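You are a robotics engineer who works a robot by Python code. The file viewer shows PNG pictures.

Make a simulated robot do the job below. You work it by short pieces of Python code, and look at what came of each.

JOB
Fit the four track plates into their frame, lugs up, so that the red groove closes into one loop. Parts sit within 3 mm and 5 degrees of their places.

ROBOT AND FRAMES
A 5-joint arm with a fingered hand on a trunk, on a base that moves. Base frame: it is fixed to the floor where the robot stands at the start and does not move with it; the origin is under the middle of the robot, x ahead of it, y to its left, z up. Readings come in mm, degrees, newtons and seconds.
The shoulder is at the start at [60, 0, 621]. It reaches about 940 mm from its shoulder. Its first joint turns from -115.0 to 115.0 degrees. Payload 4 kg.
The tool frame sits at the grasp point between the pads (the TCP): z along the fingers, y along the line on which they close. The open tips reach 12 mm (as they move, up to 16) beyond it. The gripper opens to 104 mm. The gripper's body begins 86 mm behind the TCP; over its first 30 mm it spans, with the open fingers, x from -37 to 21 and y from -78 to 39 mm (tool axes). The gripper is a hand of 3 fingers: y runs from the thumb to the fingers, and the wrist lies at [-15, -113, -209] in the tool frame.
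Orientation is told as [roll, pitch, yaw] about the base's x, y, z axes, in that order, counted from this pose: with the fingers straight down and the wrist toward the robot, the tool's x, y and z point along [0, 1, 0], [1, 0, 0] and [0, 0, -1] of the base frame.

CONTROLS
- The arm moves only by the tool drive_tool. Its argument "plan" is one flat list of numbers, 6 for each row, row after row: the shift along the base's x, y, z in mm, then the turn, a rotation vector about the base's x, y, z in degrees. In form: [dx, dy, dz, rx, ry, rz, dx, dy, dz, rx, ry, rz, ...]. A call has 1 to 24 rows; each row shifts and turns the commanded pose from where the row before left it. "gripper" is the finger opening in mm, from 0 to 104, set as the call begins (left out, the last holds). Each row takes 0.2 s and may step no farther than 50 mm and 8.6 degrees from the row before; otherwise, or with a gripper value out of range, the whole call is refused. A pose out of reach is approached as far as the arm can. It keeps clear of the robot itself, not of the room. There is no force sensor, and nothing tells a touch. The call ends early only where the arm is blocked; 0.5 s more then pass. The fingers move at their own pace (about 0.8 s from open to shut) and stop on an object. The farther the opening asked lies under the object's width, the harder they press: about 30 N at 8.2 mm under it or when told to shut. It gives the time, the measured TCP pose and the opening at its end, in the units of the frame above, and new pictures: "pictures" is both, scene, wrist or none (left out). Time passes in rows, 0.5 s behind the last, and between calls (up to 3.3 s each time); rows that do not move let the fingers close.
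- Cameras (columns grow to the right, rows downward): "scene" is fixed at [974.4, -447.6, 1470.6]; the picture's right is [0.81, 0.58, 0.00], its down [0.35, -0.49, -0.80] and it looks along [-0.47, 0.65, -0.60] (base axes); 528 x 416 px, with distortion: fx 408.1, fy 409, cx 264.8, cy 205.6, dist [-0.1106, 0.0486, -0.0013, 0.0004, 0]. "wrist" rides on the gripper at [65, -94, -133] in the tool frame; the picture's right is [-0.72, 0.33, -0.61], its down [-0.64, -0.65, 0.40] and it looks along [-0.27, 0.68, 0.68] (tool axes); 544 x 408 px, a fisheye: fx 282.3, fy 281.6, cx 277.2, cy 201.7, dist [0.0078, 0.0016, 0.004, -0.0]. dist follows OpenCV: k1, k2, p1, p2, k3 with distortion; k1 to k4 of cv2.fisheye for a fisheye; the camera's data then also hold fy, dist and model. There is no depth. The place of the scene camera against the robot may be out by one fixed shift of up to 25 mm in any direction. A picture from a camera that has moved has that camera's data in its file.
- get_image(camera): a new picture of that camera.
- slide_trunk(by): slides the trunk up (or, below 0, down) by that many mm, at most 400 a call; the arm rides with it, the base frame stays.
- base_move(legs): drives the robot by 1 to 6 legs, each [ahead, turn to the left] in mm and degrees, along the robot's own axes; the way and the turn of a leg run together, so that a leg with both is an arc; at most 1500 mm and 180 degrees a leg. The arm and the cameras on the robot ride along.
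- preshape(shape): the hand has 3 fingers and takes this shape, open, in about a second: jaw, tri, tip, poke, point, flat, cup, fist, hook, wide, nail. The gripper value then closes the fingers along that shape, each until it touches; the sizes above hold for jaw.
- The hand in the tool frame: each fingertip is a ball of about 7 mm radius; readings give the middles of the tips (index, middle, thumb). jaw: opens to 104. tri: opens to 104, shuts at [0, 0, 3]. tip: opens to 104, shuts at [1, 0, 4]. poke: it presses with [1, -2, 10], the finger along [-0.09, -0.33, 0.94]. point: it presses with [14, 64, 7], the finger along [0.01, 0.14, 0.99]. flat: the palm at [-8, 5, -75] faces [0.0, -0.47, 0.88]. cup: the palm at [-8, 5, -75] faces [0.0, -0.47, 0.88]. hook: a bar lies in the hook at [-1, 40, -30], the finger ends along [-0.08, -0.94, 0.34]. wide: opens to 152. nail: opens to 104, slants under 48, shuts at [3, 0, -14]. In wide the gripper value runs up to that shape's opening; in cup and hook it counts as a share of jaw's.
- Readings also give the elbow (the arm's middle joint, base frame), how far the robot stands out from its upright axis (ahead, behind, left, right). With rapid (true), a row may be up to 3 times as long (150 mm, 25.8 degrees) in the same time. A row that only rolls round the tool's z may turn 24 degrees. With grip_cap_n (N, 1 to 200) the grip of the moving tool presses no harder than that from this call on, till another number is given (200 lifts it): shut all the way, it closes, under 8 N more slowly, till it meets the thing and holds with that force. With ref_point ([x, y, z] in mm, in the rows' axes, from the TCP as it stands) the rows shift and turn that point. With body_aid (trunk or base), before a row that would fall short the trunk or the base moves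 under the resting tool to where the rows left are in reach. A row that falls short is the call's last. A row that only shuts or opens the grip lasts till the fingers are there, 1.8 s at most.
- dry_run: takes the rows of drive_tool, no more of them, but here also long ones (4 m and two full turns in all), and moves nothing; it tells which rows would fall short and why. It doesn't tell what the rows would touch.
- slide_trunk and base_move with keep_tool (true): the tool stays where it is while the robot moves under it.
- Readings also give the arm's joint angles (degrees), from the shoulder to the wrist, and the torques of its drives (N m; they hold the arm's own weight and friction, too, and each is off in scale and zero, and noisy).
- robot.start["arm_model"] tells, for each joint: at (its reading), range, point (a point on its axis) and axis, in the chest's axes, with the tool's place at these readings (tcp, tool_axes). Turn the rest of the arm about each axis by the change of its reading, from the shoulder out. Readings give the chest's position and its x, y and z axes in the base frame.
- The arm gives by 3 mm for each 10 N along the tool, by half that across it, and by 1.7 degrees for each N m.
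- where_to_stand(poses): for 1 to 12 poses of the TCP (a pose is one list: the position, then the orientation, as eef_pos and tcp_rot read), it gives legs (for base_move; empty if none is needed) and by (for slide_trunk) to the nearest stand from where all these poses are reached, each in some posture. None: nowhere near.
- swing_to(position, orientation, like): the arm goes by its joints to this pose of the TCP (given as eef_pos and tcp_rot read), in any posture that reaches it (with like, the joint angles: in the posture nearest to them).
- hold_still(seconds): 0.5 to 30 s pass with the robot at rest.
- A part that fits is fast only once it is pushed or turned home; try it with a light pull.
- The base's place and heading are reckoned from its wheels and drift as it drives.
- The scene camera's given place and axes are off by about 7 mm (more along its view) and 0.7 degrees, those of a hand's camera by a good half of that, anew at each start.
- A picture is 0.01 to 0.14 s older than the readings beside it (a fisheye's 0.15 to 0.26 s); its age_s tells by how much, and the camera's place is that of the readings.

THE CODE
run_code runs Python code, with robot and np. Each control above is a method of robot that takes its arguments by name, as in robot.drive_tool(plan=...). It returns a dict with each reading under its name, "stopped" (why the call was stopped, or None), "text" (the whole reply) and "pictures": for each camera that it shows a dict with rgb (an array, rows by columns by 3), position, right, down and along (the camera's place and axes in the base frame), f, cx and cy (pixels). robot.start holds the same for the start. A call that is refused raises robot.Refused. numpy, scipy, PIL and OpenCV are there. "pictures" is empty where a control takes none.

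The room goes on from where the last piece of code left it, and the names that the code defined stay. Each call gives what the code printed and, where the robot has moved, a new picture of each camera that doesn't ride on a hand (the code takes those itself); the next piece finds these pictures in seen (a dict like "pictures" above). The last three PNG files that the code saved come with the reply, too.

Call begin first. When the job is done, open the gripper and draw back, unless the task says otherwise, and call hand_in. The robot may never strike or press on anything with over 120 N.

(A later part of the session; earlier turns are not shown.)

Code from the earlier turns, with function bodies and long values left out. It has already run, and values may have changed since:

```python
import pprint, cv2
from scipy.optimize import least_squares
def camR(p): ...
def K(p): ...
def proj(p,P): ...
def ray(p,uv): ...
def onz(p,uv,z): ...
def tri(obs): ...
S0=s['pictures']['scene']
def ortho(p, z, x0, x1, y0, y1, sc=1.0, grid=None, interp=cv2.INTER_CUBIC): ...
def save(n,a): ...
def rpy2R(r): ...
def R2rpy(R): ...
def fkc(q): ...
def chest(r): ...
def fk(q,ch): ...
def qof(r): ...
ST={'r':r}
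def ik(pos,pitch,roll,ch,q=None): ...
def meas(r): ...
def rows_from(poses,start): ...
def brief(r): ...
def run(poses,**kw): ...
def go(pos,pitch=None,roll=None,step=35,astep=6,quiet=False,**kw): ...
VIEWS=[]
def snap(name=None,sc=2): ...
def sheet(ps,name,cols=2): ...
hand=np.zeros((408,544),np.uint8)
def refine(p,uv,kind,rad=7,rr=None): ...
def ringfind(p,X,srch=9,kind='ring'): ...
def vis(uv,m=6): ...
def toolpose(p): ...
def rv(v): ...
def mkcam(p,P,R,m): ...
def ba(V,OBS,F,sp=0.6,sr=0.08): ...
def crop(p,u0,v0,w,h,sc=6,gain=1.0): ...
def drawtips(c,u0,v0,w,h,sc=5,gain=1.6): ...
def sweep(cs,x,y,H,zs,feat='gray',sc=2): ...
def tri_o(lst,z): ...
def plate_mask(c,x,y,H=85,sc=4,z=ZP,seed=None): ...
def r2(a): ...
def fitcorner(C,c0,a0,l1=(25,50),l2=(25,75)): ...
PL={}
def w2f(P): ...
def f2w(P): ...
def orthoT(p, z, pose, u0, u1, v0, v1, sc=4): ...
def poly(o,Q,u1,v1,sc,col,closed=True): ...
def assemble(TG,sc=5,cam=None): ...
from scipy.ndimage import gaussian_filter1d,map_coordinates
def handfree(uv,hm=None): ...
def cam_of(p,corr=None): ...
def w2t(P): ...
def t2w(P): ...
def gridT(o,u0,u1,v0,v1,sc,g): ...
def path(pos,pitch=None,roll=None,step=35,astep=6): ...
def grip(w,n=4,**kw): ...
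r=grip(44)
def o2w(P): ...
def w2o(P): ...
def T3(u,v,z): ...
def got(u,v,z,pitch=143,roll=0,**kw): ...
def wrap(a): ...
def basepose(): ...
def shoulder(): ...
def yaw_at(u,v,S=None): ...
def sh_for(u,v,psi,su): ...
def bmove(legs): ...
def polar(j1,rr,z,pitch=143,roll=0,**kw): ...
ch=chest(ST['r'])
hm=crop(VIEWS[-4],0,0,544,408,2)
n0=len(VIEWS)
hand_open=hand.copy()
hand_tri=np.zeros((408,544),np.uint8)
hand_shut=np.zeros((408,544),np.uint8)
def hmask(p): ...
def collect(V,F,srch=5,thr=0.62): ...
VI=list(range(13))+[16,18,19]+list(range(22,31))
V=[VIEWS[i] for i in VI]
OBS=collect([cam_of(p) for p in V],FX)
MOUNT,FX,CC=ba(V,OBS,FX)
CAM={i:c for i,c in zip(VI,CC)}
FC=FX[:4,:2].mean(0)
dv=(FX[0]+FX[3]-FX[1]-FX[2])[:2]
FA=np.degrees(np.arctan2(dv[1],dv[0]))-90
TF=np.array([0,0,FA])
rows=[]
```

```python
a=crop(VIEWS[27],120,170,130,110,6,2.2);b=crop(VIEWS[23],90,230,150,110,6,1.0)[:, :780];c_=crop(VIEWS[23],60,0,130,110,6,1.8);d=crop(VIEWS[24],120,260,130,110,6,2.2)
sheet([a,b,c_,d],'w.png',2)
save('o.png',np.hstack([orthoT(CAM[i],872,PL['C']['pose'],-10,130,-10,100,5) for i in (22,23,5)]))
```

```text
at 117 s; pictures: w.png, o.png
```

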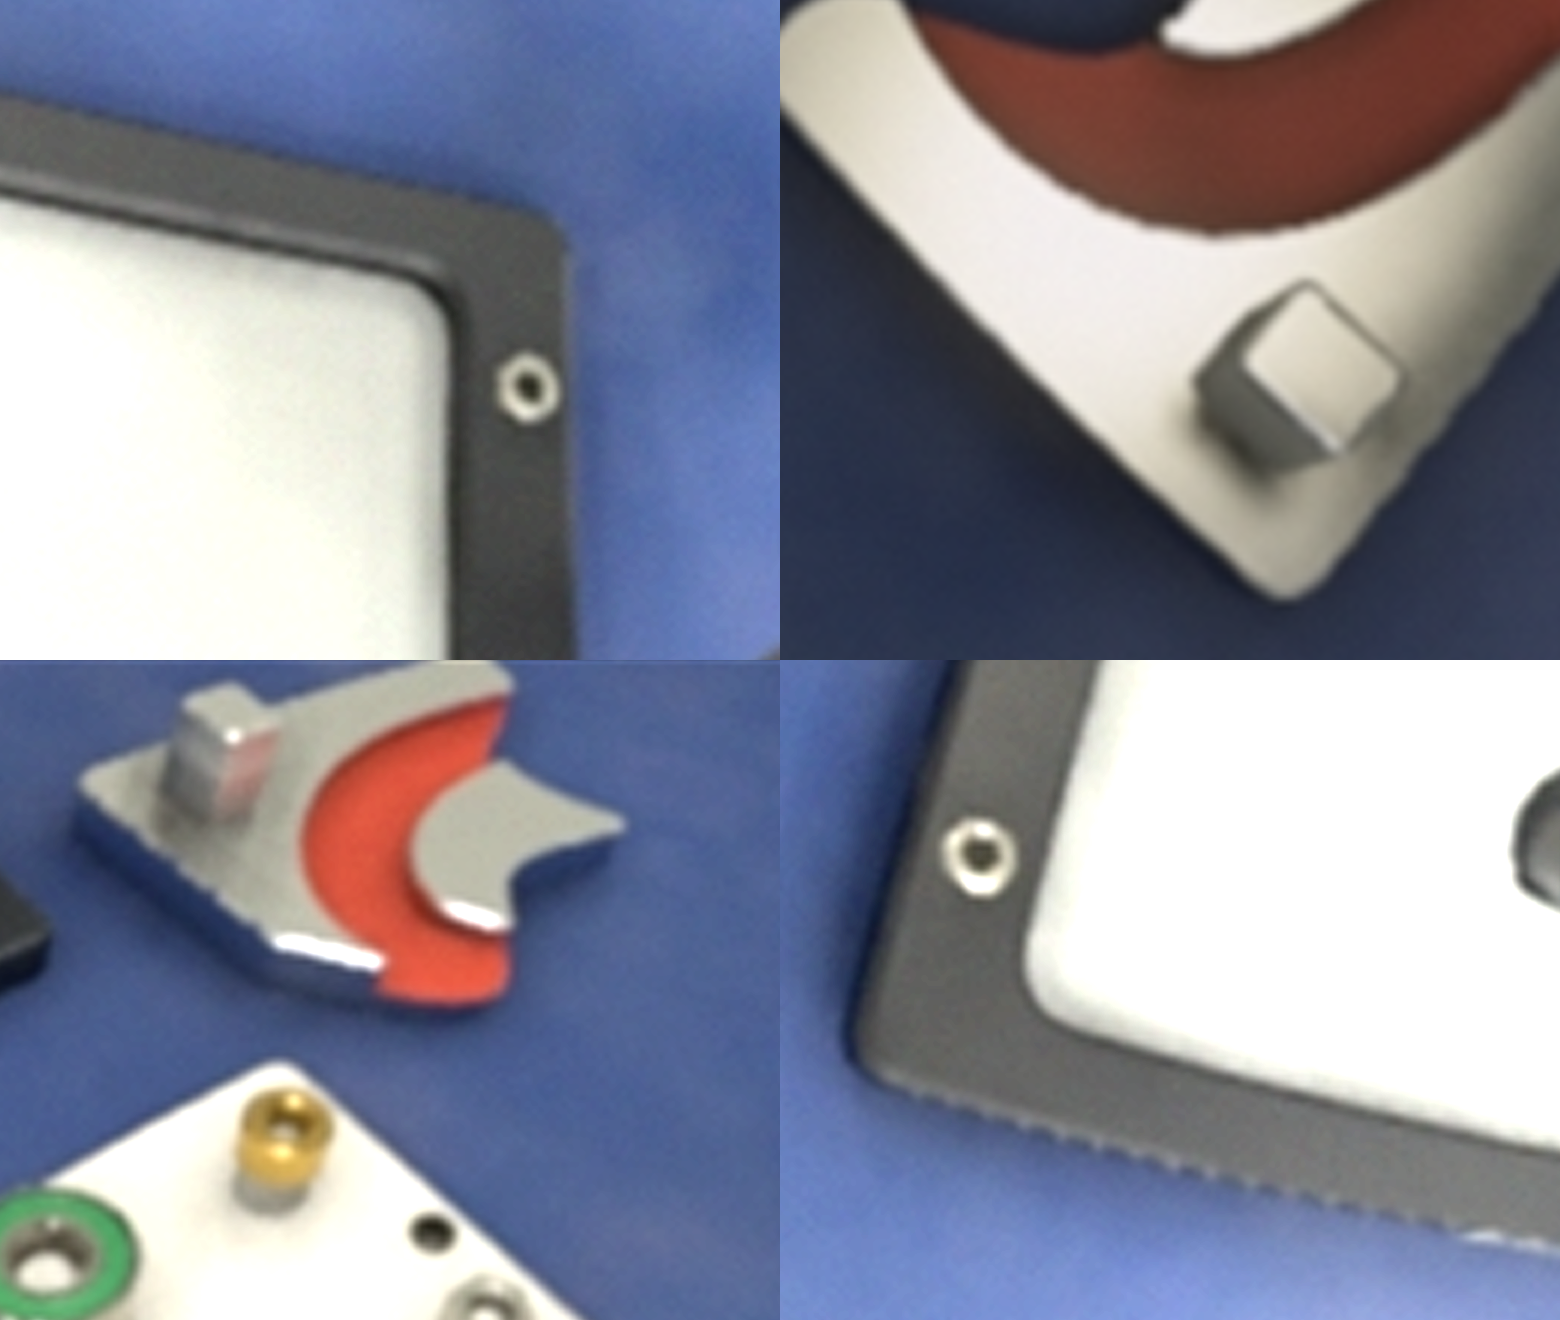

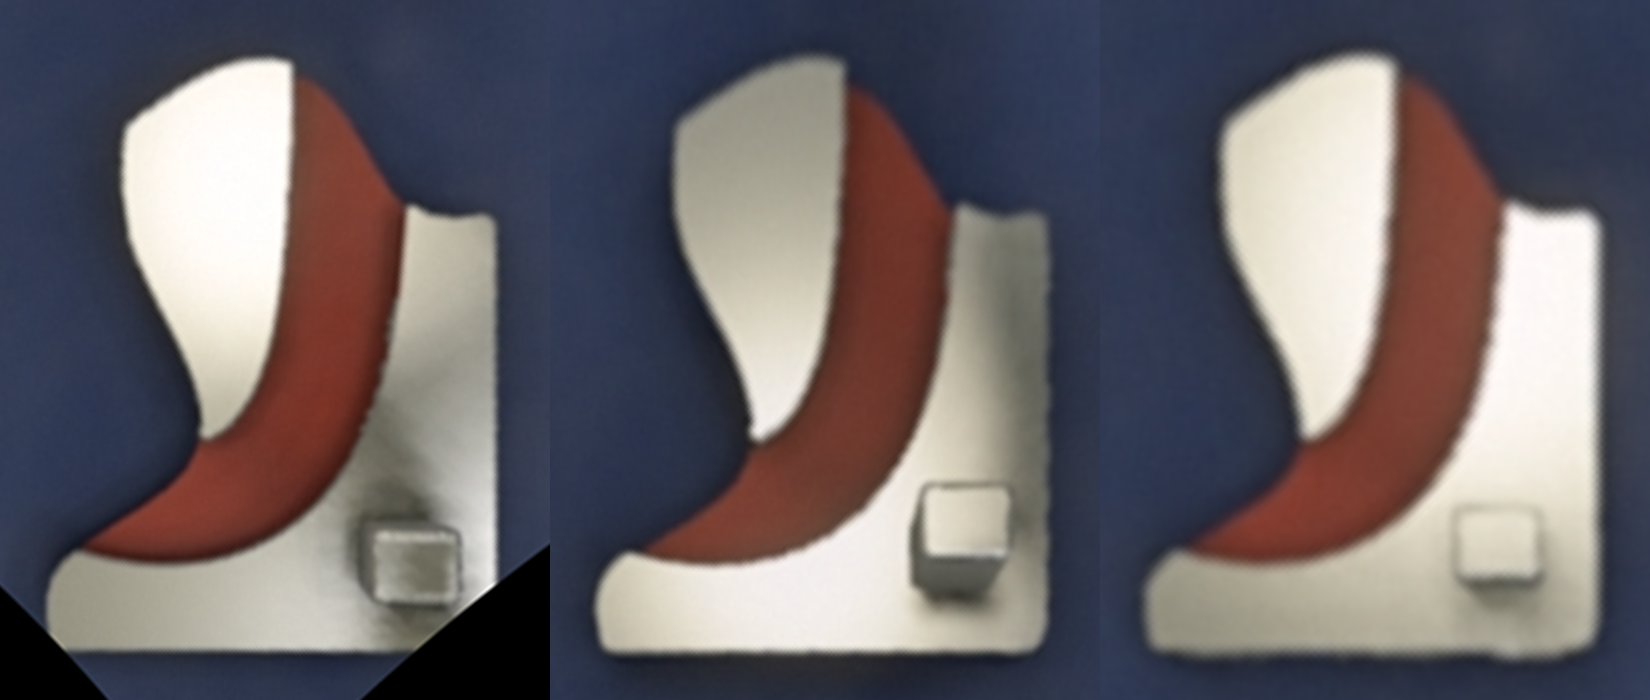

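```python
def resample(cc,ds):
    d=np.r_[0,np.cumsum(np.linalg.norm(np.diff(np.r_[cc,cc[:1]],axis=0),axis=1))];s_=np.arange(0,d[-1],ds)
    c2=np.r_[cc,cc[:1]];return np.c_[np.interp(s_,d,c2[:,0]),np.interp(s_,d,c2[:,1])]
def islands(c,pose,z,sc=5):
    u0,u1,v0,v1=-12,140,-12,140
    o=orthoT(c,z,pose,u0,u1,v0,v1,sc).astype(np.float32);R_,G_,B_=o[...,0],o[...,1],o[...,2]
    allm=(((R_-B_)>-6)&(R_>45)).astype(np.uint8)
    allm=cv2.morphologyEx(allm,cv2.MORPH_CLOSE,np.ones((5,5),np.uint8))
    n,lab=cv2.connectedComponents(allm);allm=lab==lab[int((u1-40)*sc),int((v1-40)*sc)]
    m=(allm&(G_>0.75*R_)&(G_>75)).astype(np.uint8)
    m=cv2.morphologyEx(m,cv2.MORPH_OPEN,np.ones((5,5),np.uint8))
    cs,_=cv2.findContours(m,cv2.RETR_EXTERNAL,cv2.CHAIN_APPROX_NONE);cs=sorted(cs,key=cv2.contourArea)[::-1][:2]
    P=[];N=[];ID=[]
    for k,cc in enumerate(cs):
        cc=gaussian_filter1d(cc[:,0].astype(float),3,axis=0,mode='wrap')
        cc=resample(cc,2.5)
        def nrm(cc,h=3):
            t=np.roll(cc,-h,0)-np.roll(cc,h,0);t/=np.linalg.norm(t,axis=1)[:,None];return np.c_[-t[:,1],t[:,0]]
        nn=nrm(cc);sg=1
        if np.mean(m[(cc[:,1]+6*nn[:,1]).astype(int),(cc[:,0]+6*nn[:,0]).astype(int)])>0.5: sg=-1
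        nn*=sg
        ss=np.arange(-10,10.1,0.25);pts=cc[:,None]+nn[:,None]*ss[None,:,None]
        pr=map_coordinates(G_,[pts[...,1],pts[...,0]],order=1)
        gr=-np.gradient(gaussian_filter1d(pr,7,axis=1),axis=1);off=ss[gr.argmax(1)]
        cc=gaussian_filter1d(cc+nn*gaussian_filter1d(off,2,mode='wrap')[:,None],1,axis=0,mode='wrap')
        cc=resample(cc,5);nn=sg*nrm(cc,2)
        P.append(np.c_[u1-cc[:,1]/sc,v1-cc[:,0]/sc]);N.append(np.c_[-nn[:,1],-nn[:,0]]);ID.append(np.full(len(cc),k))
    return dict(P=np.vstack(P),N=np.vstack(N),ID=np.concatenate(ID))
def pose6(x):  # x,y,z, tilt rx, ry (world), yaw
    return np.array(x[:3]),rv([x[3],x[4],0])@rv([0,0,x[5]])
def lugmask(c,M,x,mar=2.5):
    t,R=pose6(x);L=M.get('lug',np.array([22,22.]));h=8+mar
    B=np.array([[L[0]+a*h,L[1]+b*h,z] for a in(-1,1) for b in(-1,1) for z in(0,23)])
    m=np.zeros(c['rgb'].shape[:2],np.uint8);cv2.fillConvexPoly(m,cv2.convexHull(np.round(proj(c,B@R.T+t)).astype(np.int32)),1);return m
def edge_meas(c,M,x,w,hm=None):
    t,R=pose6(x);P=np.c_[M['P'],np.zeros(len(M['P']))]@R.T+t;N=np.c_[M['N'],np.zeros(len(M['P']))]@R.T
    Tn=np.cross(R[:,2],N)
    uv=proj(c,P);tt=proj(c,P+0.5*Tn)-uv;tt/=np.linalg.norm(tt,axis=1)[:,None];nn=np.c_[tt[:,1],-tt[:,0]]
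    nn*=np.sign(((proj(c,P+0.5*N)-uv)*nn).sum(1))[:,None]
    m=lugmask(c,M,x)
    if c['model']=='fisheye':
        ok=handfree(uv,(hmask(c) if hm is None else hm)|m)
    else:
        ok=(uv[:,0]>3)&(uv[:,0]<524)&(uv[:,1]>3)&(uv[:,1]<412)
        if hm is not None: m=m|hm
        ok[ok]=m[uv[ok,1].astype(int),uv[ok,0].astype(int)]==0
    if 'use' in M: ok&=M['use']
    ss=np.arange(-w-1.5,w+1.51,0.1);G=c['rgb'][...,1].astype(float)
    pr=0
    for k in (-0.7,0,0.7):
        pts=(uv+k*tt)[:,None]+nn[:,None]*ss[None,:,None];pr=pr+map_coordinates(G,[pts[...,1],pts[...,0]],order=3,mode='nearest')/3
    gr=-np.gradient(gaussian_filter1d(pr,4,axis=1),axis=1)*10;gr=gr[:,15:-15];ss=ss[15:-15]
    j=gr.argmax(1);ok&=(gr.max(1)>8)&(j>0)&(j<len(ss)-1)
    return np.where(ok)[0],(uv+nn*ss[j][:,None])[ok],nn[ok]
def fitplate(cs,M,x0,free=(0,1,5),ws=(6,3,2,1.5),prior=None,hms=None,verbose=True,wts=None):
    x=np.array(x0,float);free=list(free);b=np.zeros(len(cs));P3=np.c_[M['P'],np.zeros(len(M['P']))]
    for w in ws:
        E=[edge_meas(c,M,x,w,None if hms is None else hms[k]) for k,c in enumerate(cs)]
        def f(y):
            xx=x.copy();xx[free]=y[:len(free)];t,R=pose6(xx);out=[]
            for k,(c,(i,uv,nn)) in enumerate(zip(cs,E)):
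                out.append((((uv-proj(c,P3[i]@R.T+t))*nn).sum(1)-y[len(free)+k])*(1 if wts is None else wts[k]))
            out.append(y[len(free):]*2)
            if prior is not None: out.append((xx-np.array(x0))[free]/np.array(prior)[free]*0.5)
            return np.concatenate(out)
        so=least_squares(f,np.r_[x[free],b],loss='cauchy',f_scale=0.25*w if w>2 else 0.3);x[free]=so.x[:len(free)];b=so.x[len(free):]
    if verbose: print('fit',x,'n',[len(e[0]) for e in E],'bias',b,'medres %.2f'%np.median(abs(so.fun)))
    return x
def drawplate(c,M,x,o=None,sc=3,box=None,col=(0,255,0)):
    t,R=pose6(x);uv=proj(c,np.c_[M['P'],np.zeros(len(M['P']))]@R.T+t)
    if box is None: box=(int(uv[:,0].mean())-120,int(uv[:,1].mean())-110,240,220)
    if o is None: o=crop(c,*box,sc,1.3)
    for q in (uv-box[:2])*sc: cv2.circle(o,tuple(np.round(q).astype(int)),1,col,-1)
    return o
pc=PL['C']['pose']
for z in (871.,872.):
    M=islands(CAM[22],pc,z)
    for i in (22,23,6,5,4,18,30): fitplate([CAM[i]],M,[pc[0],pc[1],z,0,0,pc[2]])
save('o.png',drawplate(CAM[23],M,[pc[0],pc[1],z,0,0,pc[2]]))
```

```text
fit [474.22 166.18 871.     0.     0.     8.87] n [462] bias [0.] medres 0.01
fit [474.68 165.92 871.     0.     0.     8.96] n [478] bias [0.16] medres 0.15
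fit [474.57 165.94 871.     0.     0.     9.  ] n [480] bias [0.2] medres 0.10
fit [474.42 166.17 871.     0.     0.     8.94] n [481] bias [0.2] medres 0.10
fit [473.89 165.9  871.     0.     0.     8.92] n [481] bias [0.13] medres 0.08
fit [474.18 165.9  871.     0.     0.     8.85] n [431] bias [0.15] medres 0.05
fit [473.69 166.19 871.     0.     0.     8.76] n [469] bias [0.34] medres 0.15
fit [474.22 166.18 872.     0.     0.     8.86] n [460] bias [0.01] medres 0.01
fit [474.26 165.85 872.     0.     0.     8.96] n [477] bias [0.15] medres 0.15
fit [474.3  165.76 872.     0.     0.     9.02] n [476] bias [0.24] medres 0.14
fit [474.3  165.98 872.     0.     0.     8.98] n [479] bias [0.24] medres 0.13
fit [474.23 165.97 872.     0.     0.     8.95] n [478] bias [0.16] medres 0.06
fit [474.04 165.39 872.     0.     0.     8.94] n [429] bias [0.19] medres 0.09
fit [474.1  165.49 872.     0.     0.     8.8 ] n [468] bias [0.36] medres 0.14
at 117 s; pictures: o.png
```

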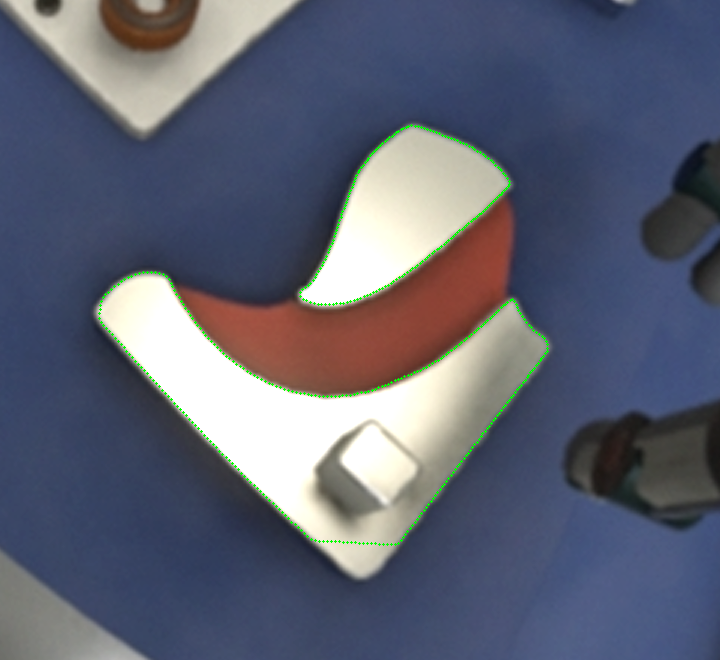

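```python
ZP=871.7
def refine_model(M,cs,xs,wts=None):
    P3=np.c_[M['P'],np.zeros(len(M['P']))];num=np.zeros(len(P3));den=np.zeros(len(P3))
    for k,(c,x) in enumerate(zip(cs,xs)):
        i,uv,nn=edge_meas(c,M,x,2.0);t,R=pose6(x);p0=proj(c,P3[i]@R.T+t)
        k_=((proj(c,(P3[i]+np.c_[M['N'][i],np.zeros(len(i))]*0.5)@R.T+t)-p0)*nn).sum(1)*2
        d=((uv-p0)*nn).sum(1)/k_;w=k_**2*(1 if wts is None else wts[k]);num[i]+=w*d;den[i]+=w
    off=np.zeros(len(P3))
    for k in (0,1):
        s_=M['ID']==k;off[s_]=gaussian_filter1d(num[s_],1,mode='wrap')/(gaussian_filter1d(den[s_],1,mode='wrap')+1e-3)
    M['P']=M['P']+M['N']*off[:,None]
def recorner(M,l1,l2):
    c,a,e=fitcorner(M['P'],(0,0),0,l1,l2);M['P']=(M['P']-c)@r2(a);M['N']=M['N']@r2(a);return c,a,e
LL={'A':((24,52),(35,110)),'B':((10,75),(10,72)),'C':((10,80),(10,80)),'D':((10,58),(45,112))}
MOD={};POSE={}
for n,vs in dict(A=(10,11,27,1),B=(9,4,0,6),C=(23,22,6,5),D=(8,7,4)).items():
    p_=PL[n]['pose'];M=islands(CAM[vs[0]],p_,ZP);cs=[CAM[i] for i in vs]
    for it in range(2):
        xs=[fitplate([c],M,[p_[0],p_[1],ZP,0,0,p_[2]],verbose=False) for c in cs];refine_model(M,cs,xs)
    print(n,recorner(M,*LL[n]))
    xs=[fitplate([c],M,[p_[0],p_[1],ZP,0,0,p_[2]]) for c in cs]
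    MOD[n]=M;POSE[n]=np.mean(xs,0);PL[n]['xs']=xs;PL[n]['cs']=cs
ims=[]
for n in 'ABCD':
    for k in range(4):
        if k<len(PL[n]['cs']):
            x=PL[n]['xs'][k];b=(5,40,5,40);o=orthoT(PL[n]['cs'][k],892.5,x[[0,1,5]],*b,10);o=np.clip(o*1.3,0,255).astype(np.uint8);ims.append(gridT(o,*b,10,5))
        else: ims.append(np.zeros_like(ims[0]))
sheet(ims,'o.png',4)
```

```text
A (array([0.59, 0.79]), np.float64(0.1539565049746068), np.float64(0.05440281038671541))
fit [963.84 -50.54 871.7    0.     0.   105.85] n [488] bias [0.] medres 0.10
fit [963.38 -50.99 871.7    0.     0.   105.73] n [493] bias [-0.09] medres 0.09
fit [963.08 -50.92 871.7    0.     0.   105.76] n [491] bias [0.03] medres 0.07
fit [964.12 -50.69 871.7    0.     0.   105.77] n [491] bias [0.09] medres 0.09
B (array([-0.5 , -0.05]), np.float64(0.07692879582440812), np.float64(0.05580598361991027))
fit [683.58 257.98 871.7    0.     0.    24.98] n [465] bias [-0.12] medres 0.08
fit [683.28 258.34 871.7    0.     0.    25.09] n [465] bias [-0.04] medres 0.06
fit [683.02 257.32 871.7    0.     0.    24.98] n [443] bias [0.13] medres 0.07
fit [683.07 258.39 871.7    0.     0.    24.8 ] n [444] bias [0.2] medres 0.11
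C (array([-0.28,  0.48]), np.float64(-0.04692109094697383), np.float64(0.08530835819303594))
fit [473.88 166.61 871.7    0.     0.     8.82] n [503] bias [0.] medres 0.10
fit [473.68 166.94 871.7    0.     0.     8.72] n [460] bias [-0.16] medres 0.06
fit [473.9  166.56 871.7    0.     0.     8.88] n [504] bias [0.09] medres 0.09
fit [473.82 166.78 871.7    0.     0.     8.84] n [506] bias [0.13] medres 0.07
D (array([ 0.35, -0.42]), np.float64(0.11562374195504475), np.float64(0.08348875190286495))
fit [544.41 493.29 871.7    0.     0.   -69.21] n [539] bias [-0.02] medres 0.07
fit [544.37 493.48 871.7    0.     0.   -69.36] n [539] bias [-0.] medres 0.10
fit [544.04 492.94 871.7    0.     0.   -69.24] n [469] bias [0.06] medres 0.06
at 117 s; pictures: o.png
```

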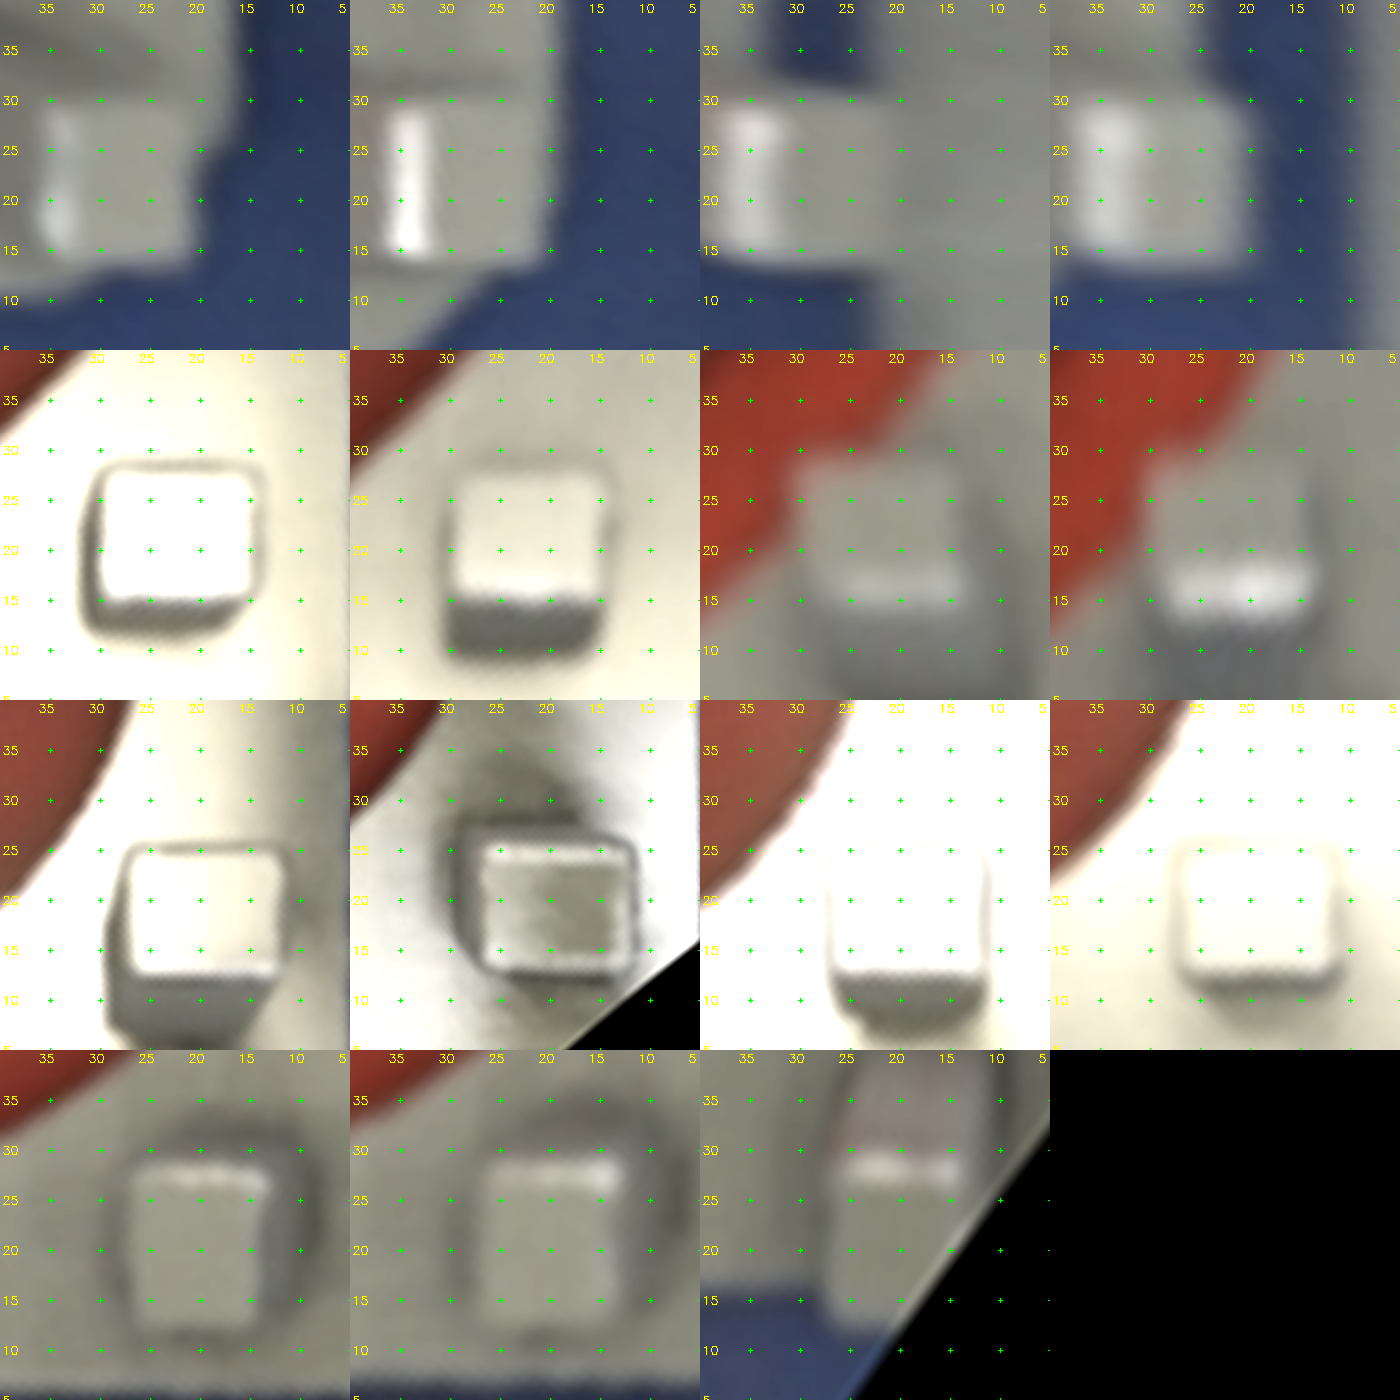

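```python
for n,l in dict(A=(21.7,27.8),B=(21.6,22.0),C=(19.0,19.3),D=(20.7,19.9)).items(): MOD[n]['lug']=np.array(l)
def lugw(n,x=None):
    t,R=pose6(POSE[n] if x is None else x);return t+R@np.r_[MOD[n]['lug'],0]
def basego(S,head):
    B=np.array(S)-r2(head)@[60,0];b=basepose();d=B-b[:2];L=np.linalg.norm(d);a=np.degrees(np.arctan2(d[1],d[0]))
    if abs(wrap(a-b[2]))+abs(wrap(head-a))>abs(wrap(a+180-b[2]))+abs(wrap(head-a-180)): a+=180;L=-L
    legs=[[0,wrap(a-b[2])],[L,0],[0,wrap(head-a)]]
    legs=[l for l in legs if abs(l[0])>0.5 or abs(l[1])>0.3]
    return bmove(legs)
def localize(ps,srch=20,apply=True,ks=range(6),thr=0.62):
    corr=ST['corr'].copy()
    for sr in (srch,5):
        obs=[]
        for p in ps:
            c=cam_of(p,corr)
            for k in ks:
                X=FX[k];uv=proj(c,X);d=X-c['position']
                if handfree(uv+np.array([[5,0],[-5,0],[0,5],[0,-5]]),hmask(p)).all() and -d[2]/np.linalg.norm(d)>0.5:
                    u,sc=ringfind(c,X,sr,'ring' if k<4 else 'dark')
                    if sc>thr: obs.append((k,onz(cam_of(p),u,X[2])[0][:2],sc,np.linalg.norm(d)))
        A=np.array([o[1] for o in obs]);B=FX[[o[0] for o in obs],:2];W=np.array([250/o[3] for o in obs])[:,None]
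        c0=corr.copy();m=A.mean(0)
        so=least_squares(lambda x:np.r_[((A@r2(x[2]).T+x[:2]-B)*W).ravel(),(x[2]-ST['corr'][2])*0.2],corr,loss='soft_l1',f_scale=0.7);corr=so.x
    print('loc',corr,'shift at marks',(r2(corr[2])@m+corr[:2])-(r2(ST['corr'][2])@m+ST['corr'][:2]),'marks',[o[0] for o in obs],'res',(A@r2(corr[2]).T+corr[:2]-B).round(1).tolist())
    if apply: ST['corr']=corr
    return corr
def wcam(p): return cam_of(p,ST['corr'])
L=w2t(lugw('C'));psi=POSE['C'][5]-FA;S,rr=sh_for(*L,psi,85);print(L,psi,S,rr)
polar(30,450,1080)
basego(S,90)
print(shoulder(),yaw_at(*L));print(ST['r']['text'])
```

```text
[523.52  35.83] -8.346340650797558 [85.   85.01] 441.0118886846336
t 119.6 pos [457.1, -209.2, 1080.9] rot [0.1, 0.0, -29.9] w 41.5 q [ 29.8  -9.7 109.1  43.7   0.2] tq [ 0.24 -6.49 -8.2  -0.74  0.02] stop None
base [[0.0, 33.8], [88.2, 0.0], [0.0, 73.3]] -> [83.28 25.67 92.23] stop None
[80.94 85.62] -8.34900488700451
t: 125.6
eef_pos: [117.3, 548.5, 1080.5]
tcp_rot: [0.1, -0.1, 79.6]
grip_width: 41.5
shape: tri
fingertips: [[8.8, 28.9, 3.8], [-8.8, 28.7, 3.9], [0.9, -29.0, 3.5]]
joint angles: [29.8, -9.8, 0.0, 109.1, 0.0, 43.6, 0.2]
joint torques: [-0.44, -6.37, -0.05, -8.34, 0.03, -0.75, 0.09]
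elbow: [50.0, 86.4, 1311.9]
trunk travel left (down, up): [-484.0, 506.0]
robot x, y, heading: [70.9, 45.9, 109.3]
stands out: [512.0, 286.0, 326.0, 326.0]
chest position: [72.0, 49.1, 971.5]
chest axes: [[-0.3321, 0.9433, 0.0001], [-0.9433, -0.3321, -0.0001], [-0.0001, -0.0001, 1.0]]
at 126 s; pictures: scene
```

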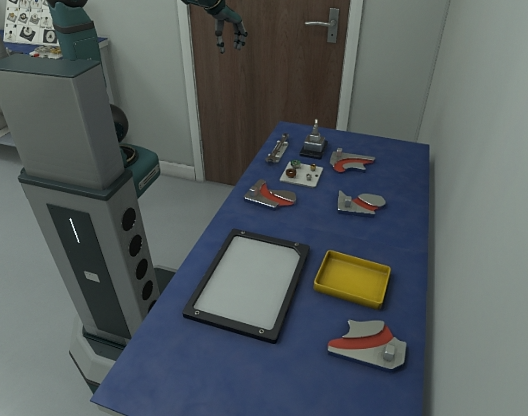

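```python
got(560,-20,1060);got(560,-20,990);p1=snap()
got(L[0],L[1],950);p2=snap()
localize([p1,p2])
for p in (p1,p2): x=fitplate([wcam(p)],MOD['C'],POSE['C'])
print(POSE['C'],yaw_at(*L))
sheet([p1,p2],'w.png')
```

```text
t 129.9 pos [539.7, 148.3, 1060.5] rot [0.2, 0.1, 2.9] w 41.5 q [106.1  -2.5 105.1  40.5   0.4] tq [ 0.44 -9.33 -7.84 -0.67  0.05] stop None
t 130.8 pos [540.1, 146.0, 989.8] rot [0.1, 0.0, 2.9] w 41.5 q [106.3   0.  114.2  28.7   0.1] tq [-0.34 -9.46 -7.47 -0.6   0.1 ] stop None
t 133.0 pos [487.3, 190.5, 950.6] rot [0.2, 0.3, 8.8] w 41.5 q [100.3  -4.9 126.1  22.1   0.3] tq [ 0.27 -7.9  -7.26 -0.73  0.04] stop None
loc [ 1.29  0.7  -0.9 ] shift at marks [ 5.28 -7.86] marks [2, 4, 5, 4, 5] res [[-0.2, 0.9], [-0.6, -0.2], [-0.5, -0.2], [0.5, 0.1], [0.5, -0.0]]
fit [473.49 166.66 871.7    0.     0.     8.85] n [512] bias [0.03] medres 0.07
fit [474.42 166.44 871.7    0.     0.     8.79] n [486] bias [0.09] medres 0.11
[473.82 166.72 871.7    0.     0.     8.81] -8.285699300425433
at 134 s; pictures: scene, w.png
```

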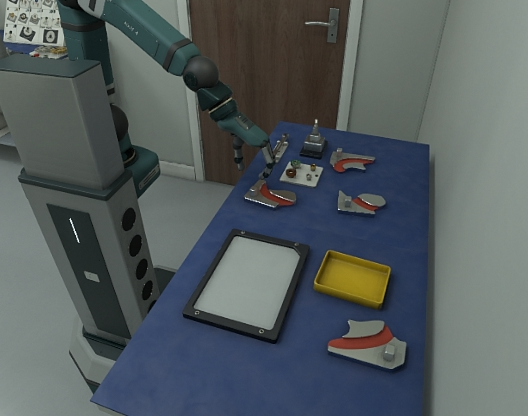

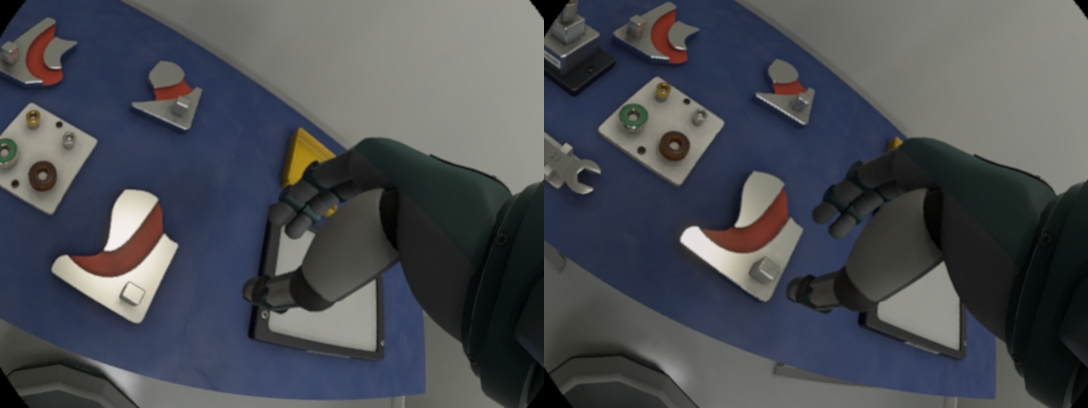

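```python
def toolyaw(c): return np.degrees(np.arctan2(c['R'][1,1],c['R'][0,1]))
def lug_in_tool(c,n,x,h=11):
    t,R=pose6(x);return c['R'].T@(t+R@np.r_[MOD[n]['lug'],h]-c['P'])
def look(n,x0=None,free=(0,1,5),name='w.png',**kw):
    p=snap();c=wcam(p);x=fitplate([c],MOD[n],POSE[n] if x0 is None else x0,free=free,**kw)
    print(' TCP(table)',np.r_[w2t(c['P']),c['P'][2]],'tool yaw %.2f'%(toolyaw(c)-FA),'plate yaw %.2f'%(x[5]-FA),'lug in tool',lug_in_tool(c,n,x))
    if name: save(name,drawplate(c,MOD[n],x,sc=4,box=(150,140,240,220)))
    return c,x
def cmdw(): return o2w(ST['cmd'][0])
got(L[0],L[1],912,step=15)
c,x=look('C')
```

```text
t 134.5 pos [484.4, 195.2, 911.8] rot [0.1, 0.4, 9.6] w 41.5 q [ 99.5  -1.6 129.8  15.2   0.3] tq [-0.22 -8.43 -6.86 -0.71  0.1 ] stop None
fit [483.04 163.28 871.7    0.     0.     8.91] n [5] bias [-0.] medres 0.08
 TCP(table) [523.13  36.51 911.9 ] tool yaw -8.48 plate yaw -8.25 lug in tool [-5.46  9.2  29.14]
at 135 s; pictures: scene, w.png
```

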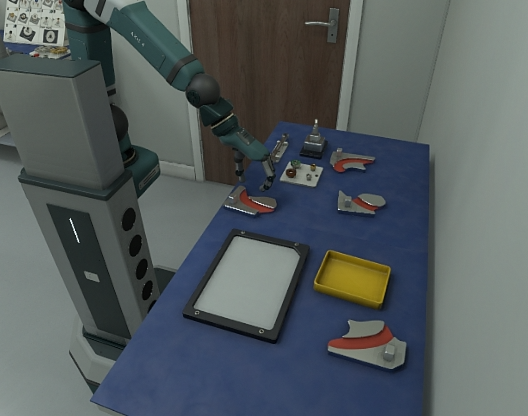

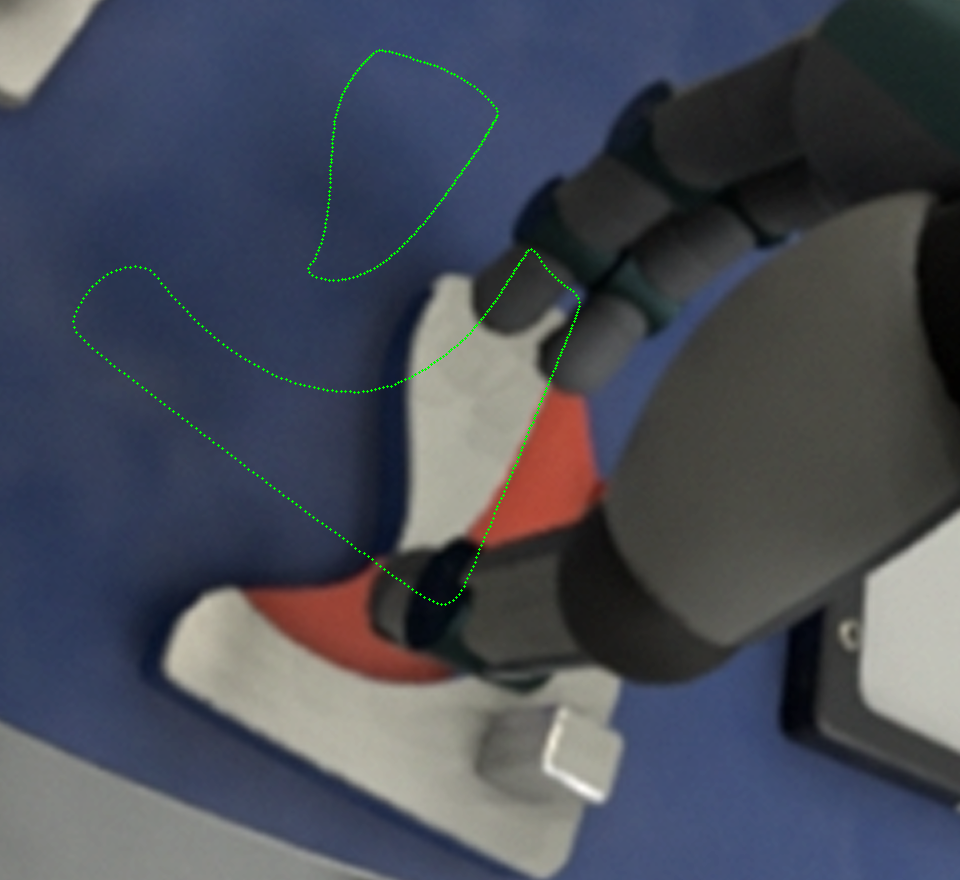

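```python
print(ST['r']['text'])
sc0=seen['scene']
p=snap();c=wcam(p)
s1=robot.get_image(camera='scene')['pictures']['scene']
save('s.png',np.hstack([crop(S0,190,120,140,120,6,1.3),crop(s1,190,120,140,120,6,1.3)]))
b=(400,680,-120,160)
save('o.png',np.hstack([gridT(orthoT(cc,ZP,TF,*b,3),*b,3,20) for cc in (wcam(p2),c)]))
save('w.png',crop(p,0,0,544,408,2))
```

```text
t: 135.1
eef_pos: [484.4, 195.4, 912.1]
tcp_rot: [0.2, 0.3, 9.6]
grip_width: 41.5
shape: tri
fingertips: [[8.8, 28.9, 3.8], [-8.8, 28.7, 3.9], [0.9, -29.0, 3.5]]
joint angles: [99.5, -1.7, 0.0, 129.8, 0.0, 15.2, 0.3]
joint torques: [0.16, -8.28, -0.03, -7.09, 0.05, -0.66, 0.06]
elbow: [78.6, 108.4, 1310.1]
trunk travel left (down, up): [-484.0, 506.0]
robot x, y, heading: [70.9, 45.9, 109.2]
stands out: [286.0, 286.0, 326.0, 501.0]
chest position: [72.1, 49.2, 971.5]
chest axes: [[-0.3311, 0.9436, 0.0], [-0.9436, -0.3311, 0.0], [0.0, 0.0, 1.0]]
at 136 s; pictures: scene, s.png, o.png, w.png
```

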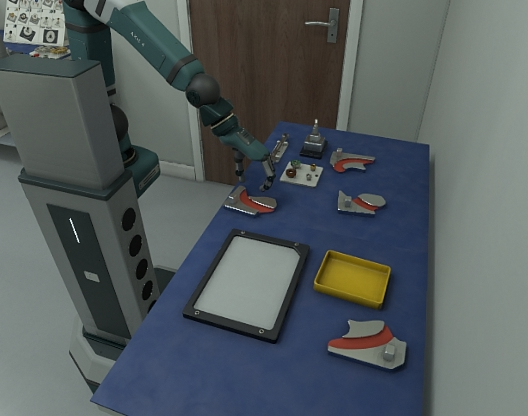

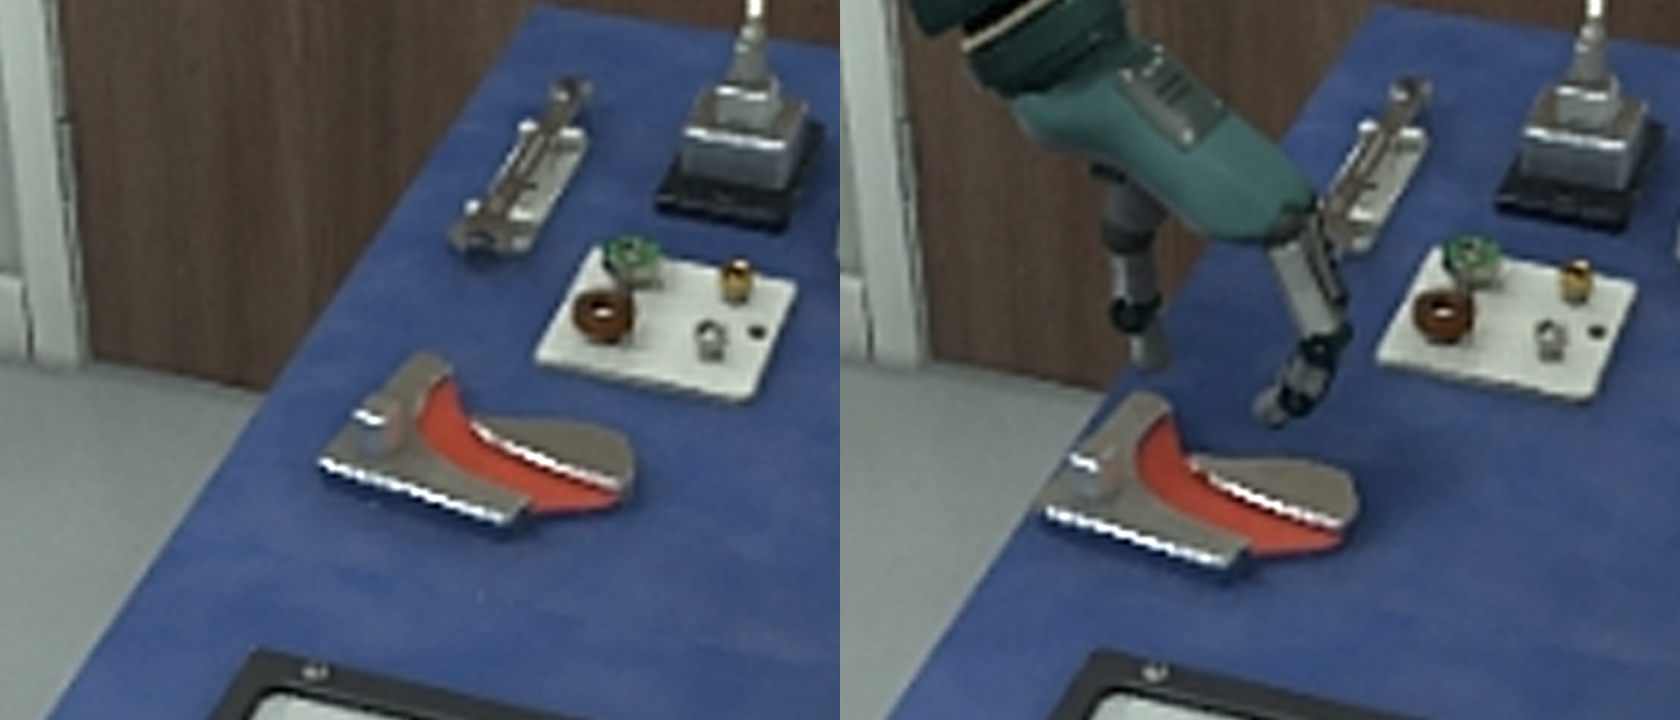

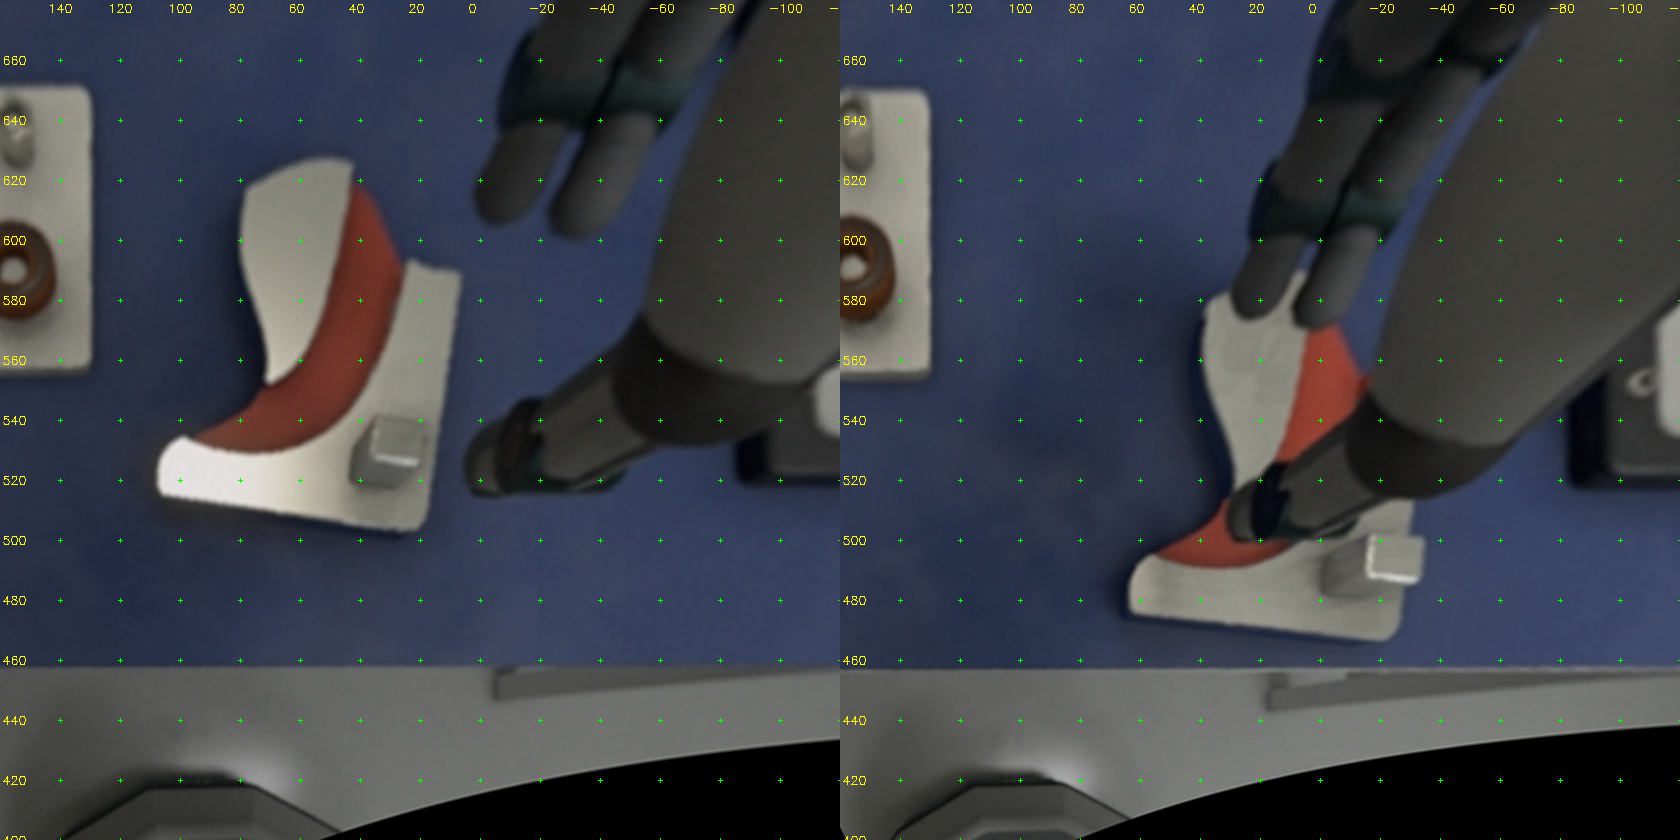

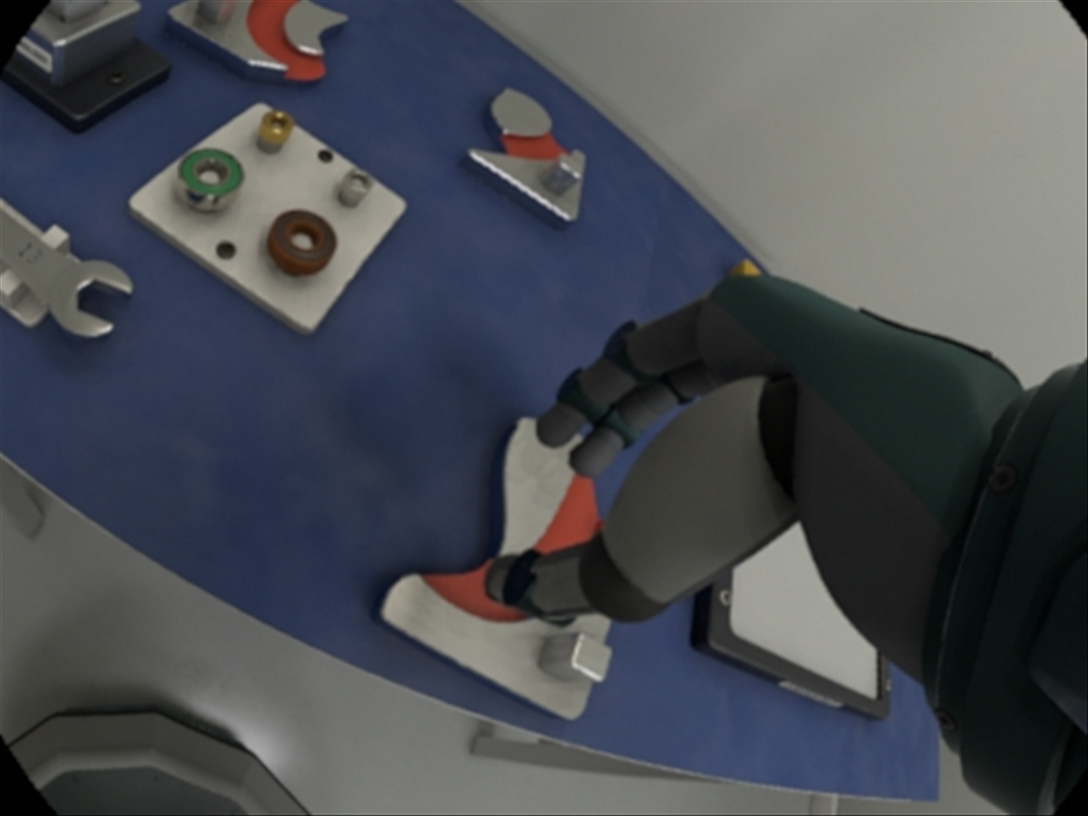

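```python
got(523,36,960)
x0=np.r_[t2w([465.5,-26]),ZP,0,0,FA-6]
POSE['C']=fitplate([c],MOD['C'],x0,ws=(8,6,3,2,1.5))
L=w2t(lugw('C'));psi=POSE['C'][5]-FA
def align_base(L,psi,tol=3):
    # drive straight ahead/back so that the upright hand has yaw psi at L
    b=basepose();S=shoulder();h=r2(b[2])@[1,0]
    so=least_squares(lambda d:[wrap(yaw_at(*L,S+h*d[0])-psi)],[0.]);d=so.x[0]
    print('drive',d,'r',np.linalg.norm(L-S-h*d))
    if abs(d)>tol: bmove([[d,0]])
    print('yaw now',yaw_at(*L),'want',psi)
print(L,psi);align_base(L,psi)
got(L[0]+20,L[1],960);p=snap();localize([p])
c,x=look('C');POSE['C']=x
```

```text
t 136.5 pos [484.3, 196.6, 960.9] rot [0.2, 0.3, 9.6] w 41.5 q [ 99.4  -5.9 125.4  23.8   0.4] tq [-0.24 -7.04 -7.76 -0.75  0.08] stop None
fit [452.82 113.25 871.7    0.     0.    10.83] n [266] bias [0.11] medres 0.11
[487.09  -8.31] -6.326207069412762
drive -63.56995214505601 r 402.8459968627787
base [[-63.6, 0.0]] -> [ 85.18 -38.06  91.29] stop None
yaw now -6.412841709340147 want -6.326207069412762
t 138.3 pos [482.0, 147.2, 959.4] rot [-0.2, -0.1, 11.9] w 41.6 q [ 97.7  -9.4 129.   23.4  -0.3] tq [-0.36 -6.21 -7.69 -0.65  0.1 ] stop None
loc [ 1.35  1.01 -1.06] shift at marks [ 1.02 -1.15] marks [4, 5] res [[-0.1, -0.0], [0.1, 0.0]]
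fit [452.39 114.17 871.7    0.     0.    10.63] n [487] bias [-0.01] medres 0.11
 TCP(table) [506.29  -9.32 959.17] tool yaw -6.32 plate yaw -6.53 lug in tool [ -0.05 -19.34  76.49]
at 139 s; pictures: scene, w.png
```

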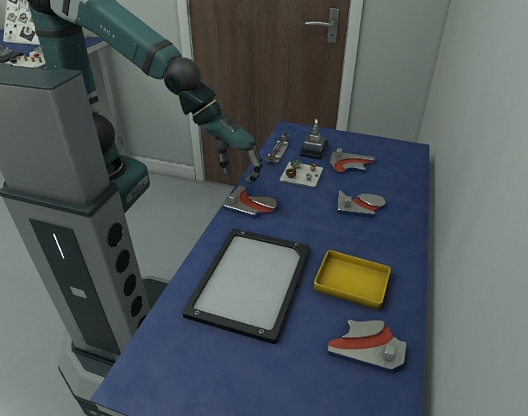

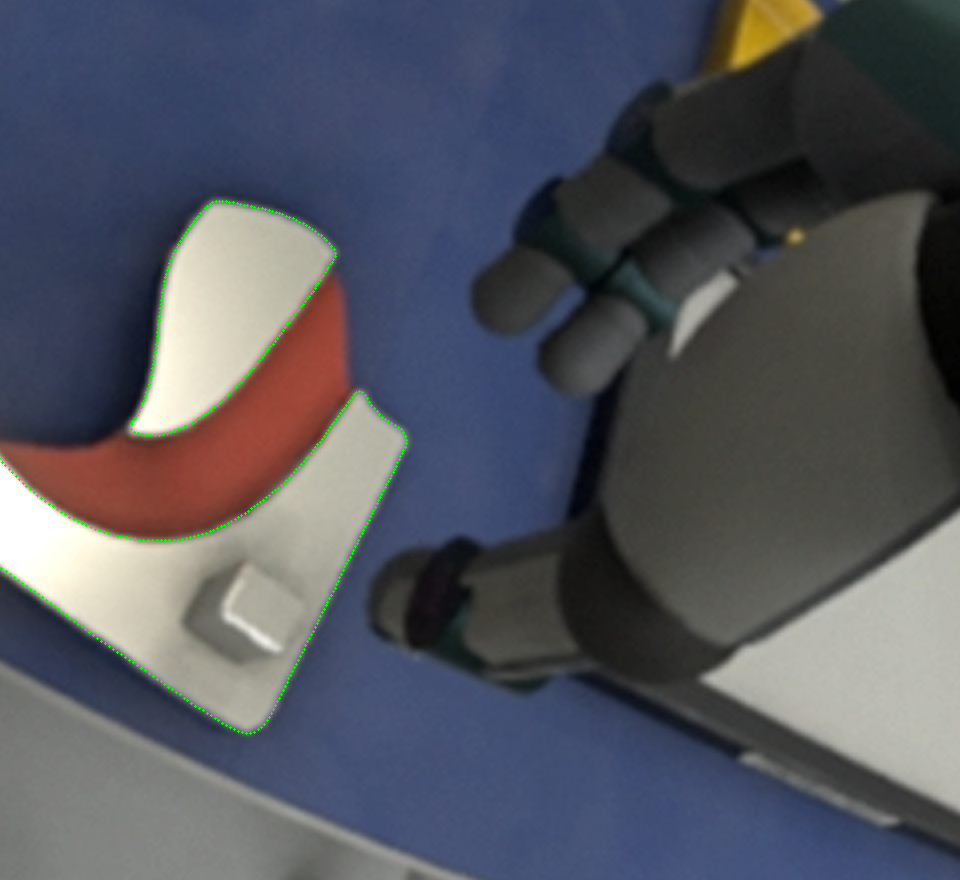

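```python
L=w2t(lugw('C'))
got(L[0],L[1],930,step=15);c,x=look('C',name=None)
got(L[0],L[1],910,step=10);c,x=look('C')
```

```text
t 140.2 pos [464.5, 145.1, 930.0] rot [-0.1, -0.1, 11.9] w 41.6 q [ 97.5 -10.1 135.   18.1  -0.1] tq [-0.1  -5.6  -7.53 -0.59  0.07] stop None
fit [453.02 113.93 871.7    0.     0.    10.58] n [458] bias [0.15] medres 0.16
 TCP(table) [487.73  -6.58 930.19] tool yaw -6.31 plate yaw -6.58 lug in tool [-1.15 -0.07 47.49]
t 141.6 pos [462.8, 143.6, 911.2] rot [-0.1, -0.1, 11.9] w 41.6 q [ 97.6  -8.3 136.8  14.6  -0.2] tq [ 0.12 -5.58 -7.22 -0.76  0.05] stop None
fit [452.83 113.01 871.7    0.     0.    10.61] n [397] bias [0.13] medres 0.18
 TCP(table) [486.62  -7.76 911.1 ] tool yaw -6.31 plate yaw -6.55 lug in tool [-0.74  0.55 28.4 ]
at 142 s; pictures: scene, w.png
```

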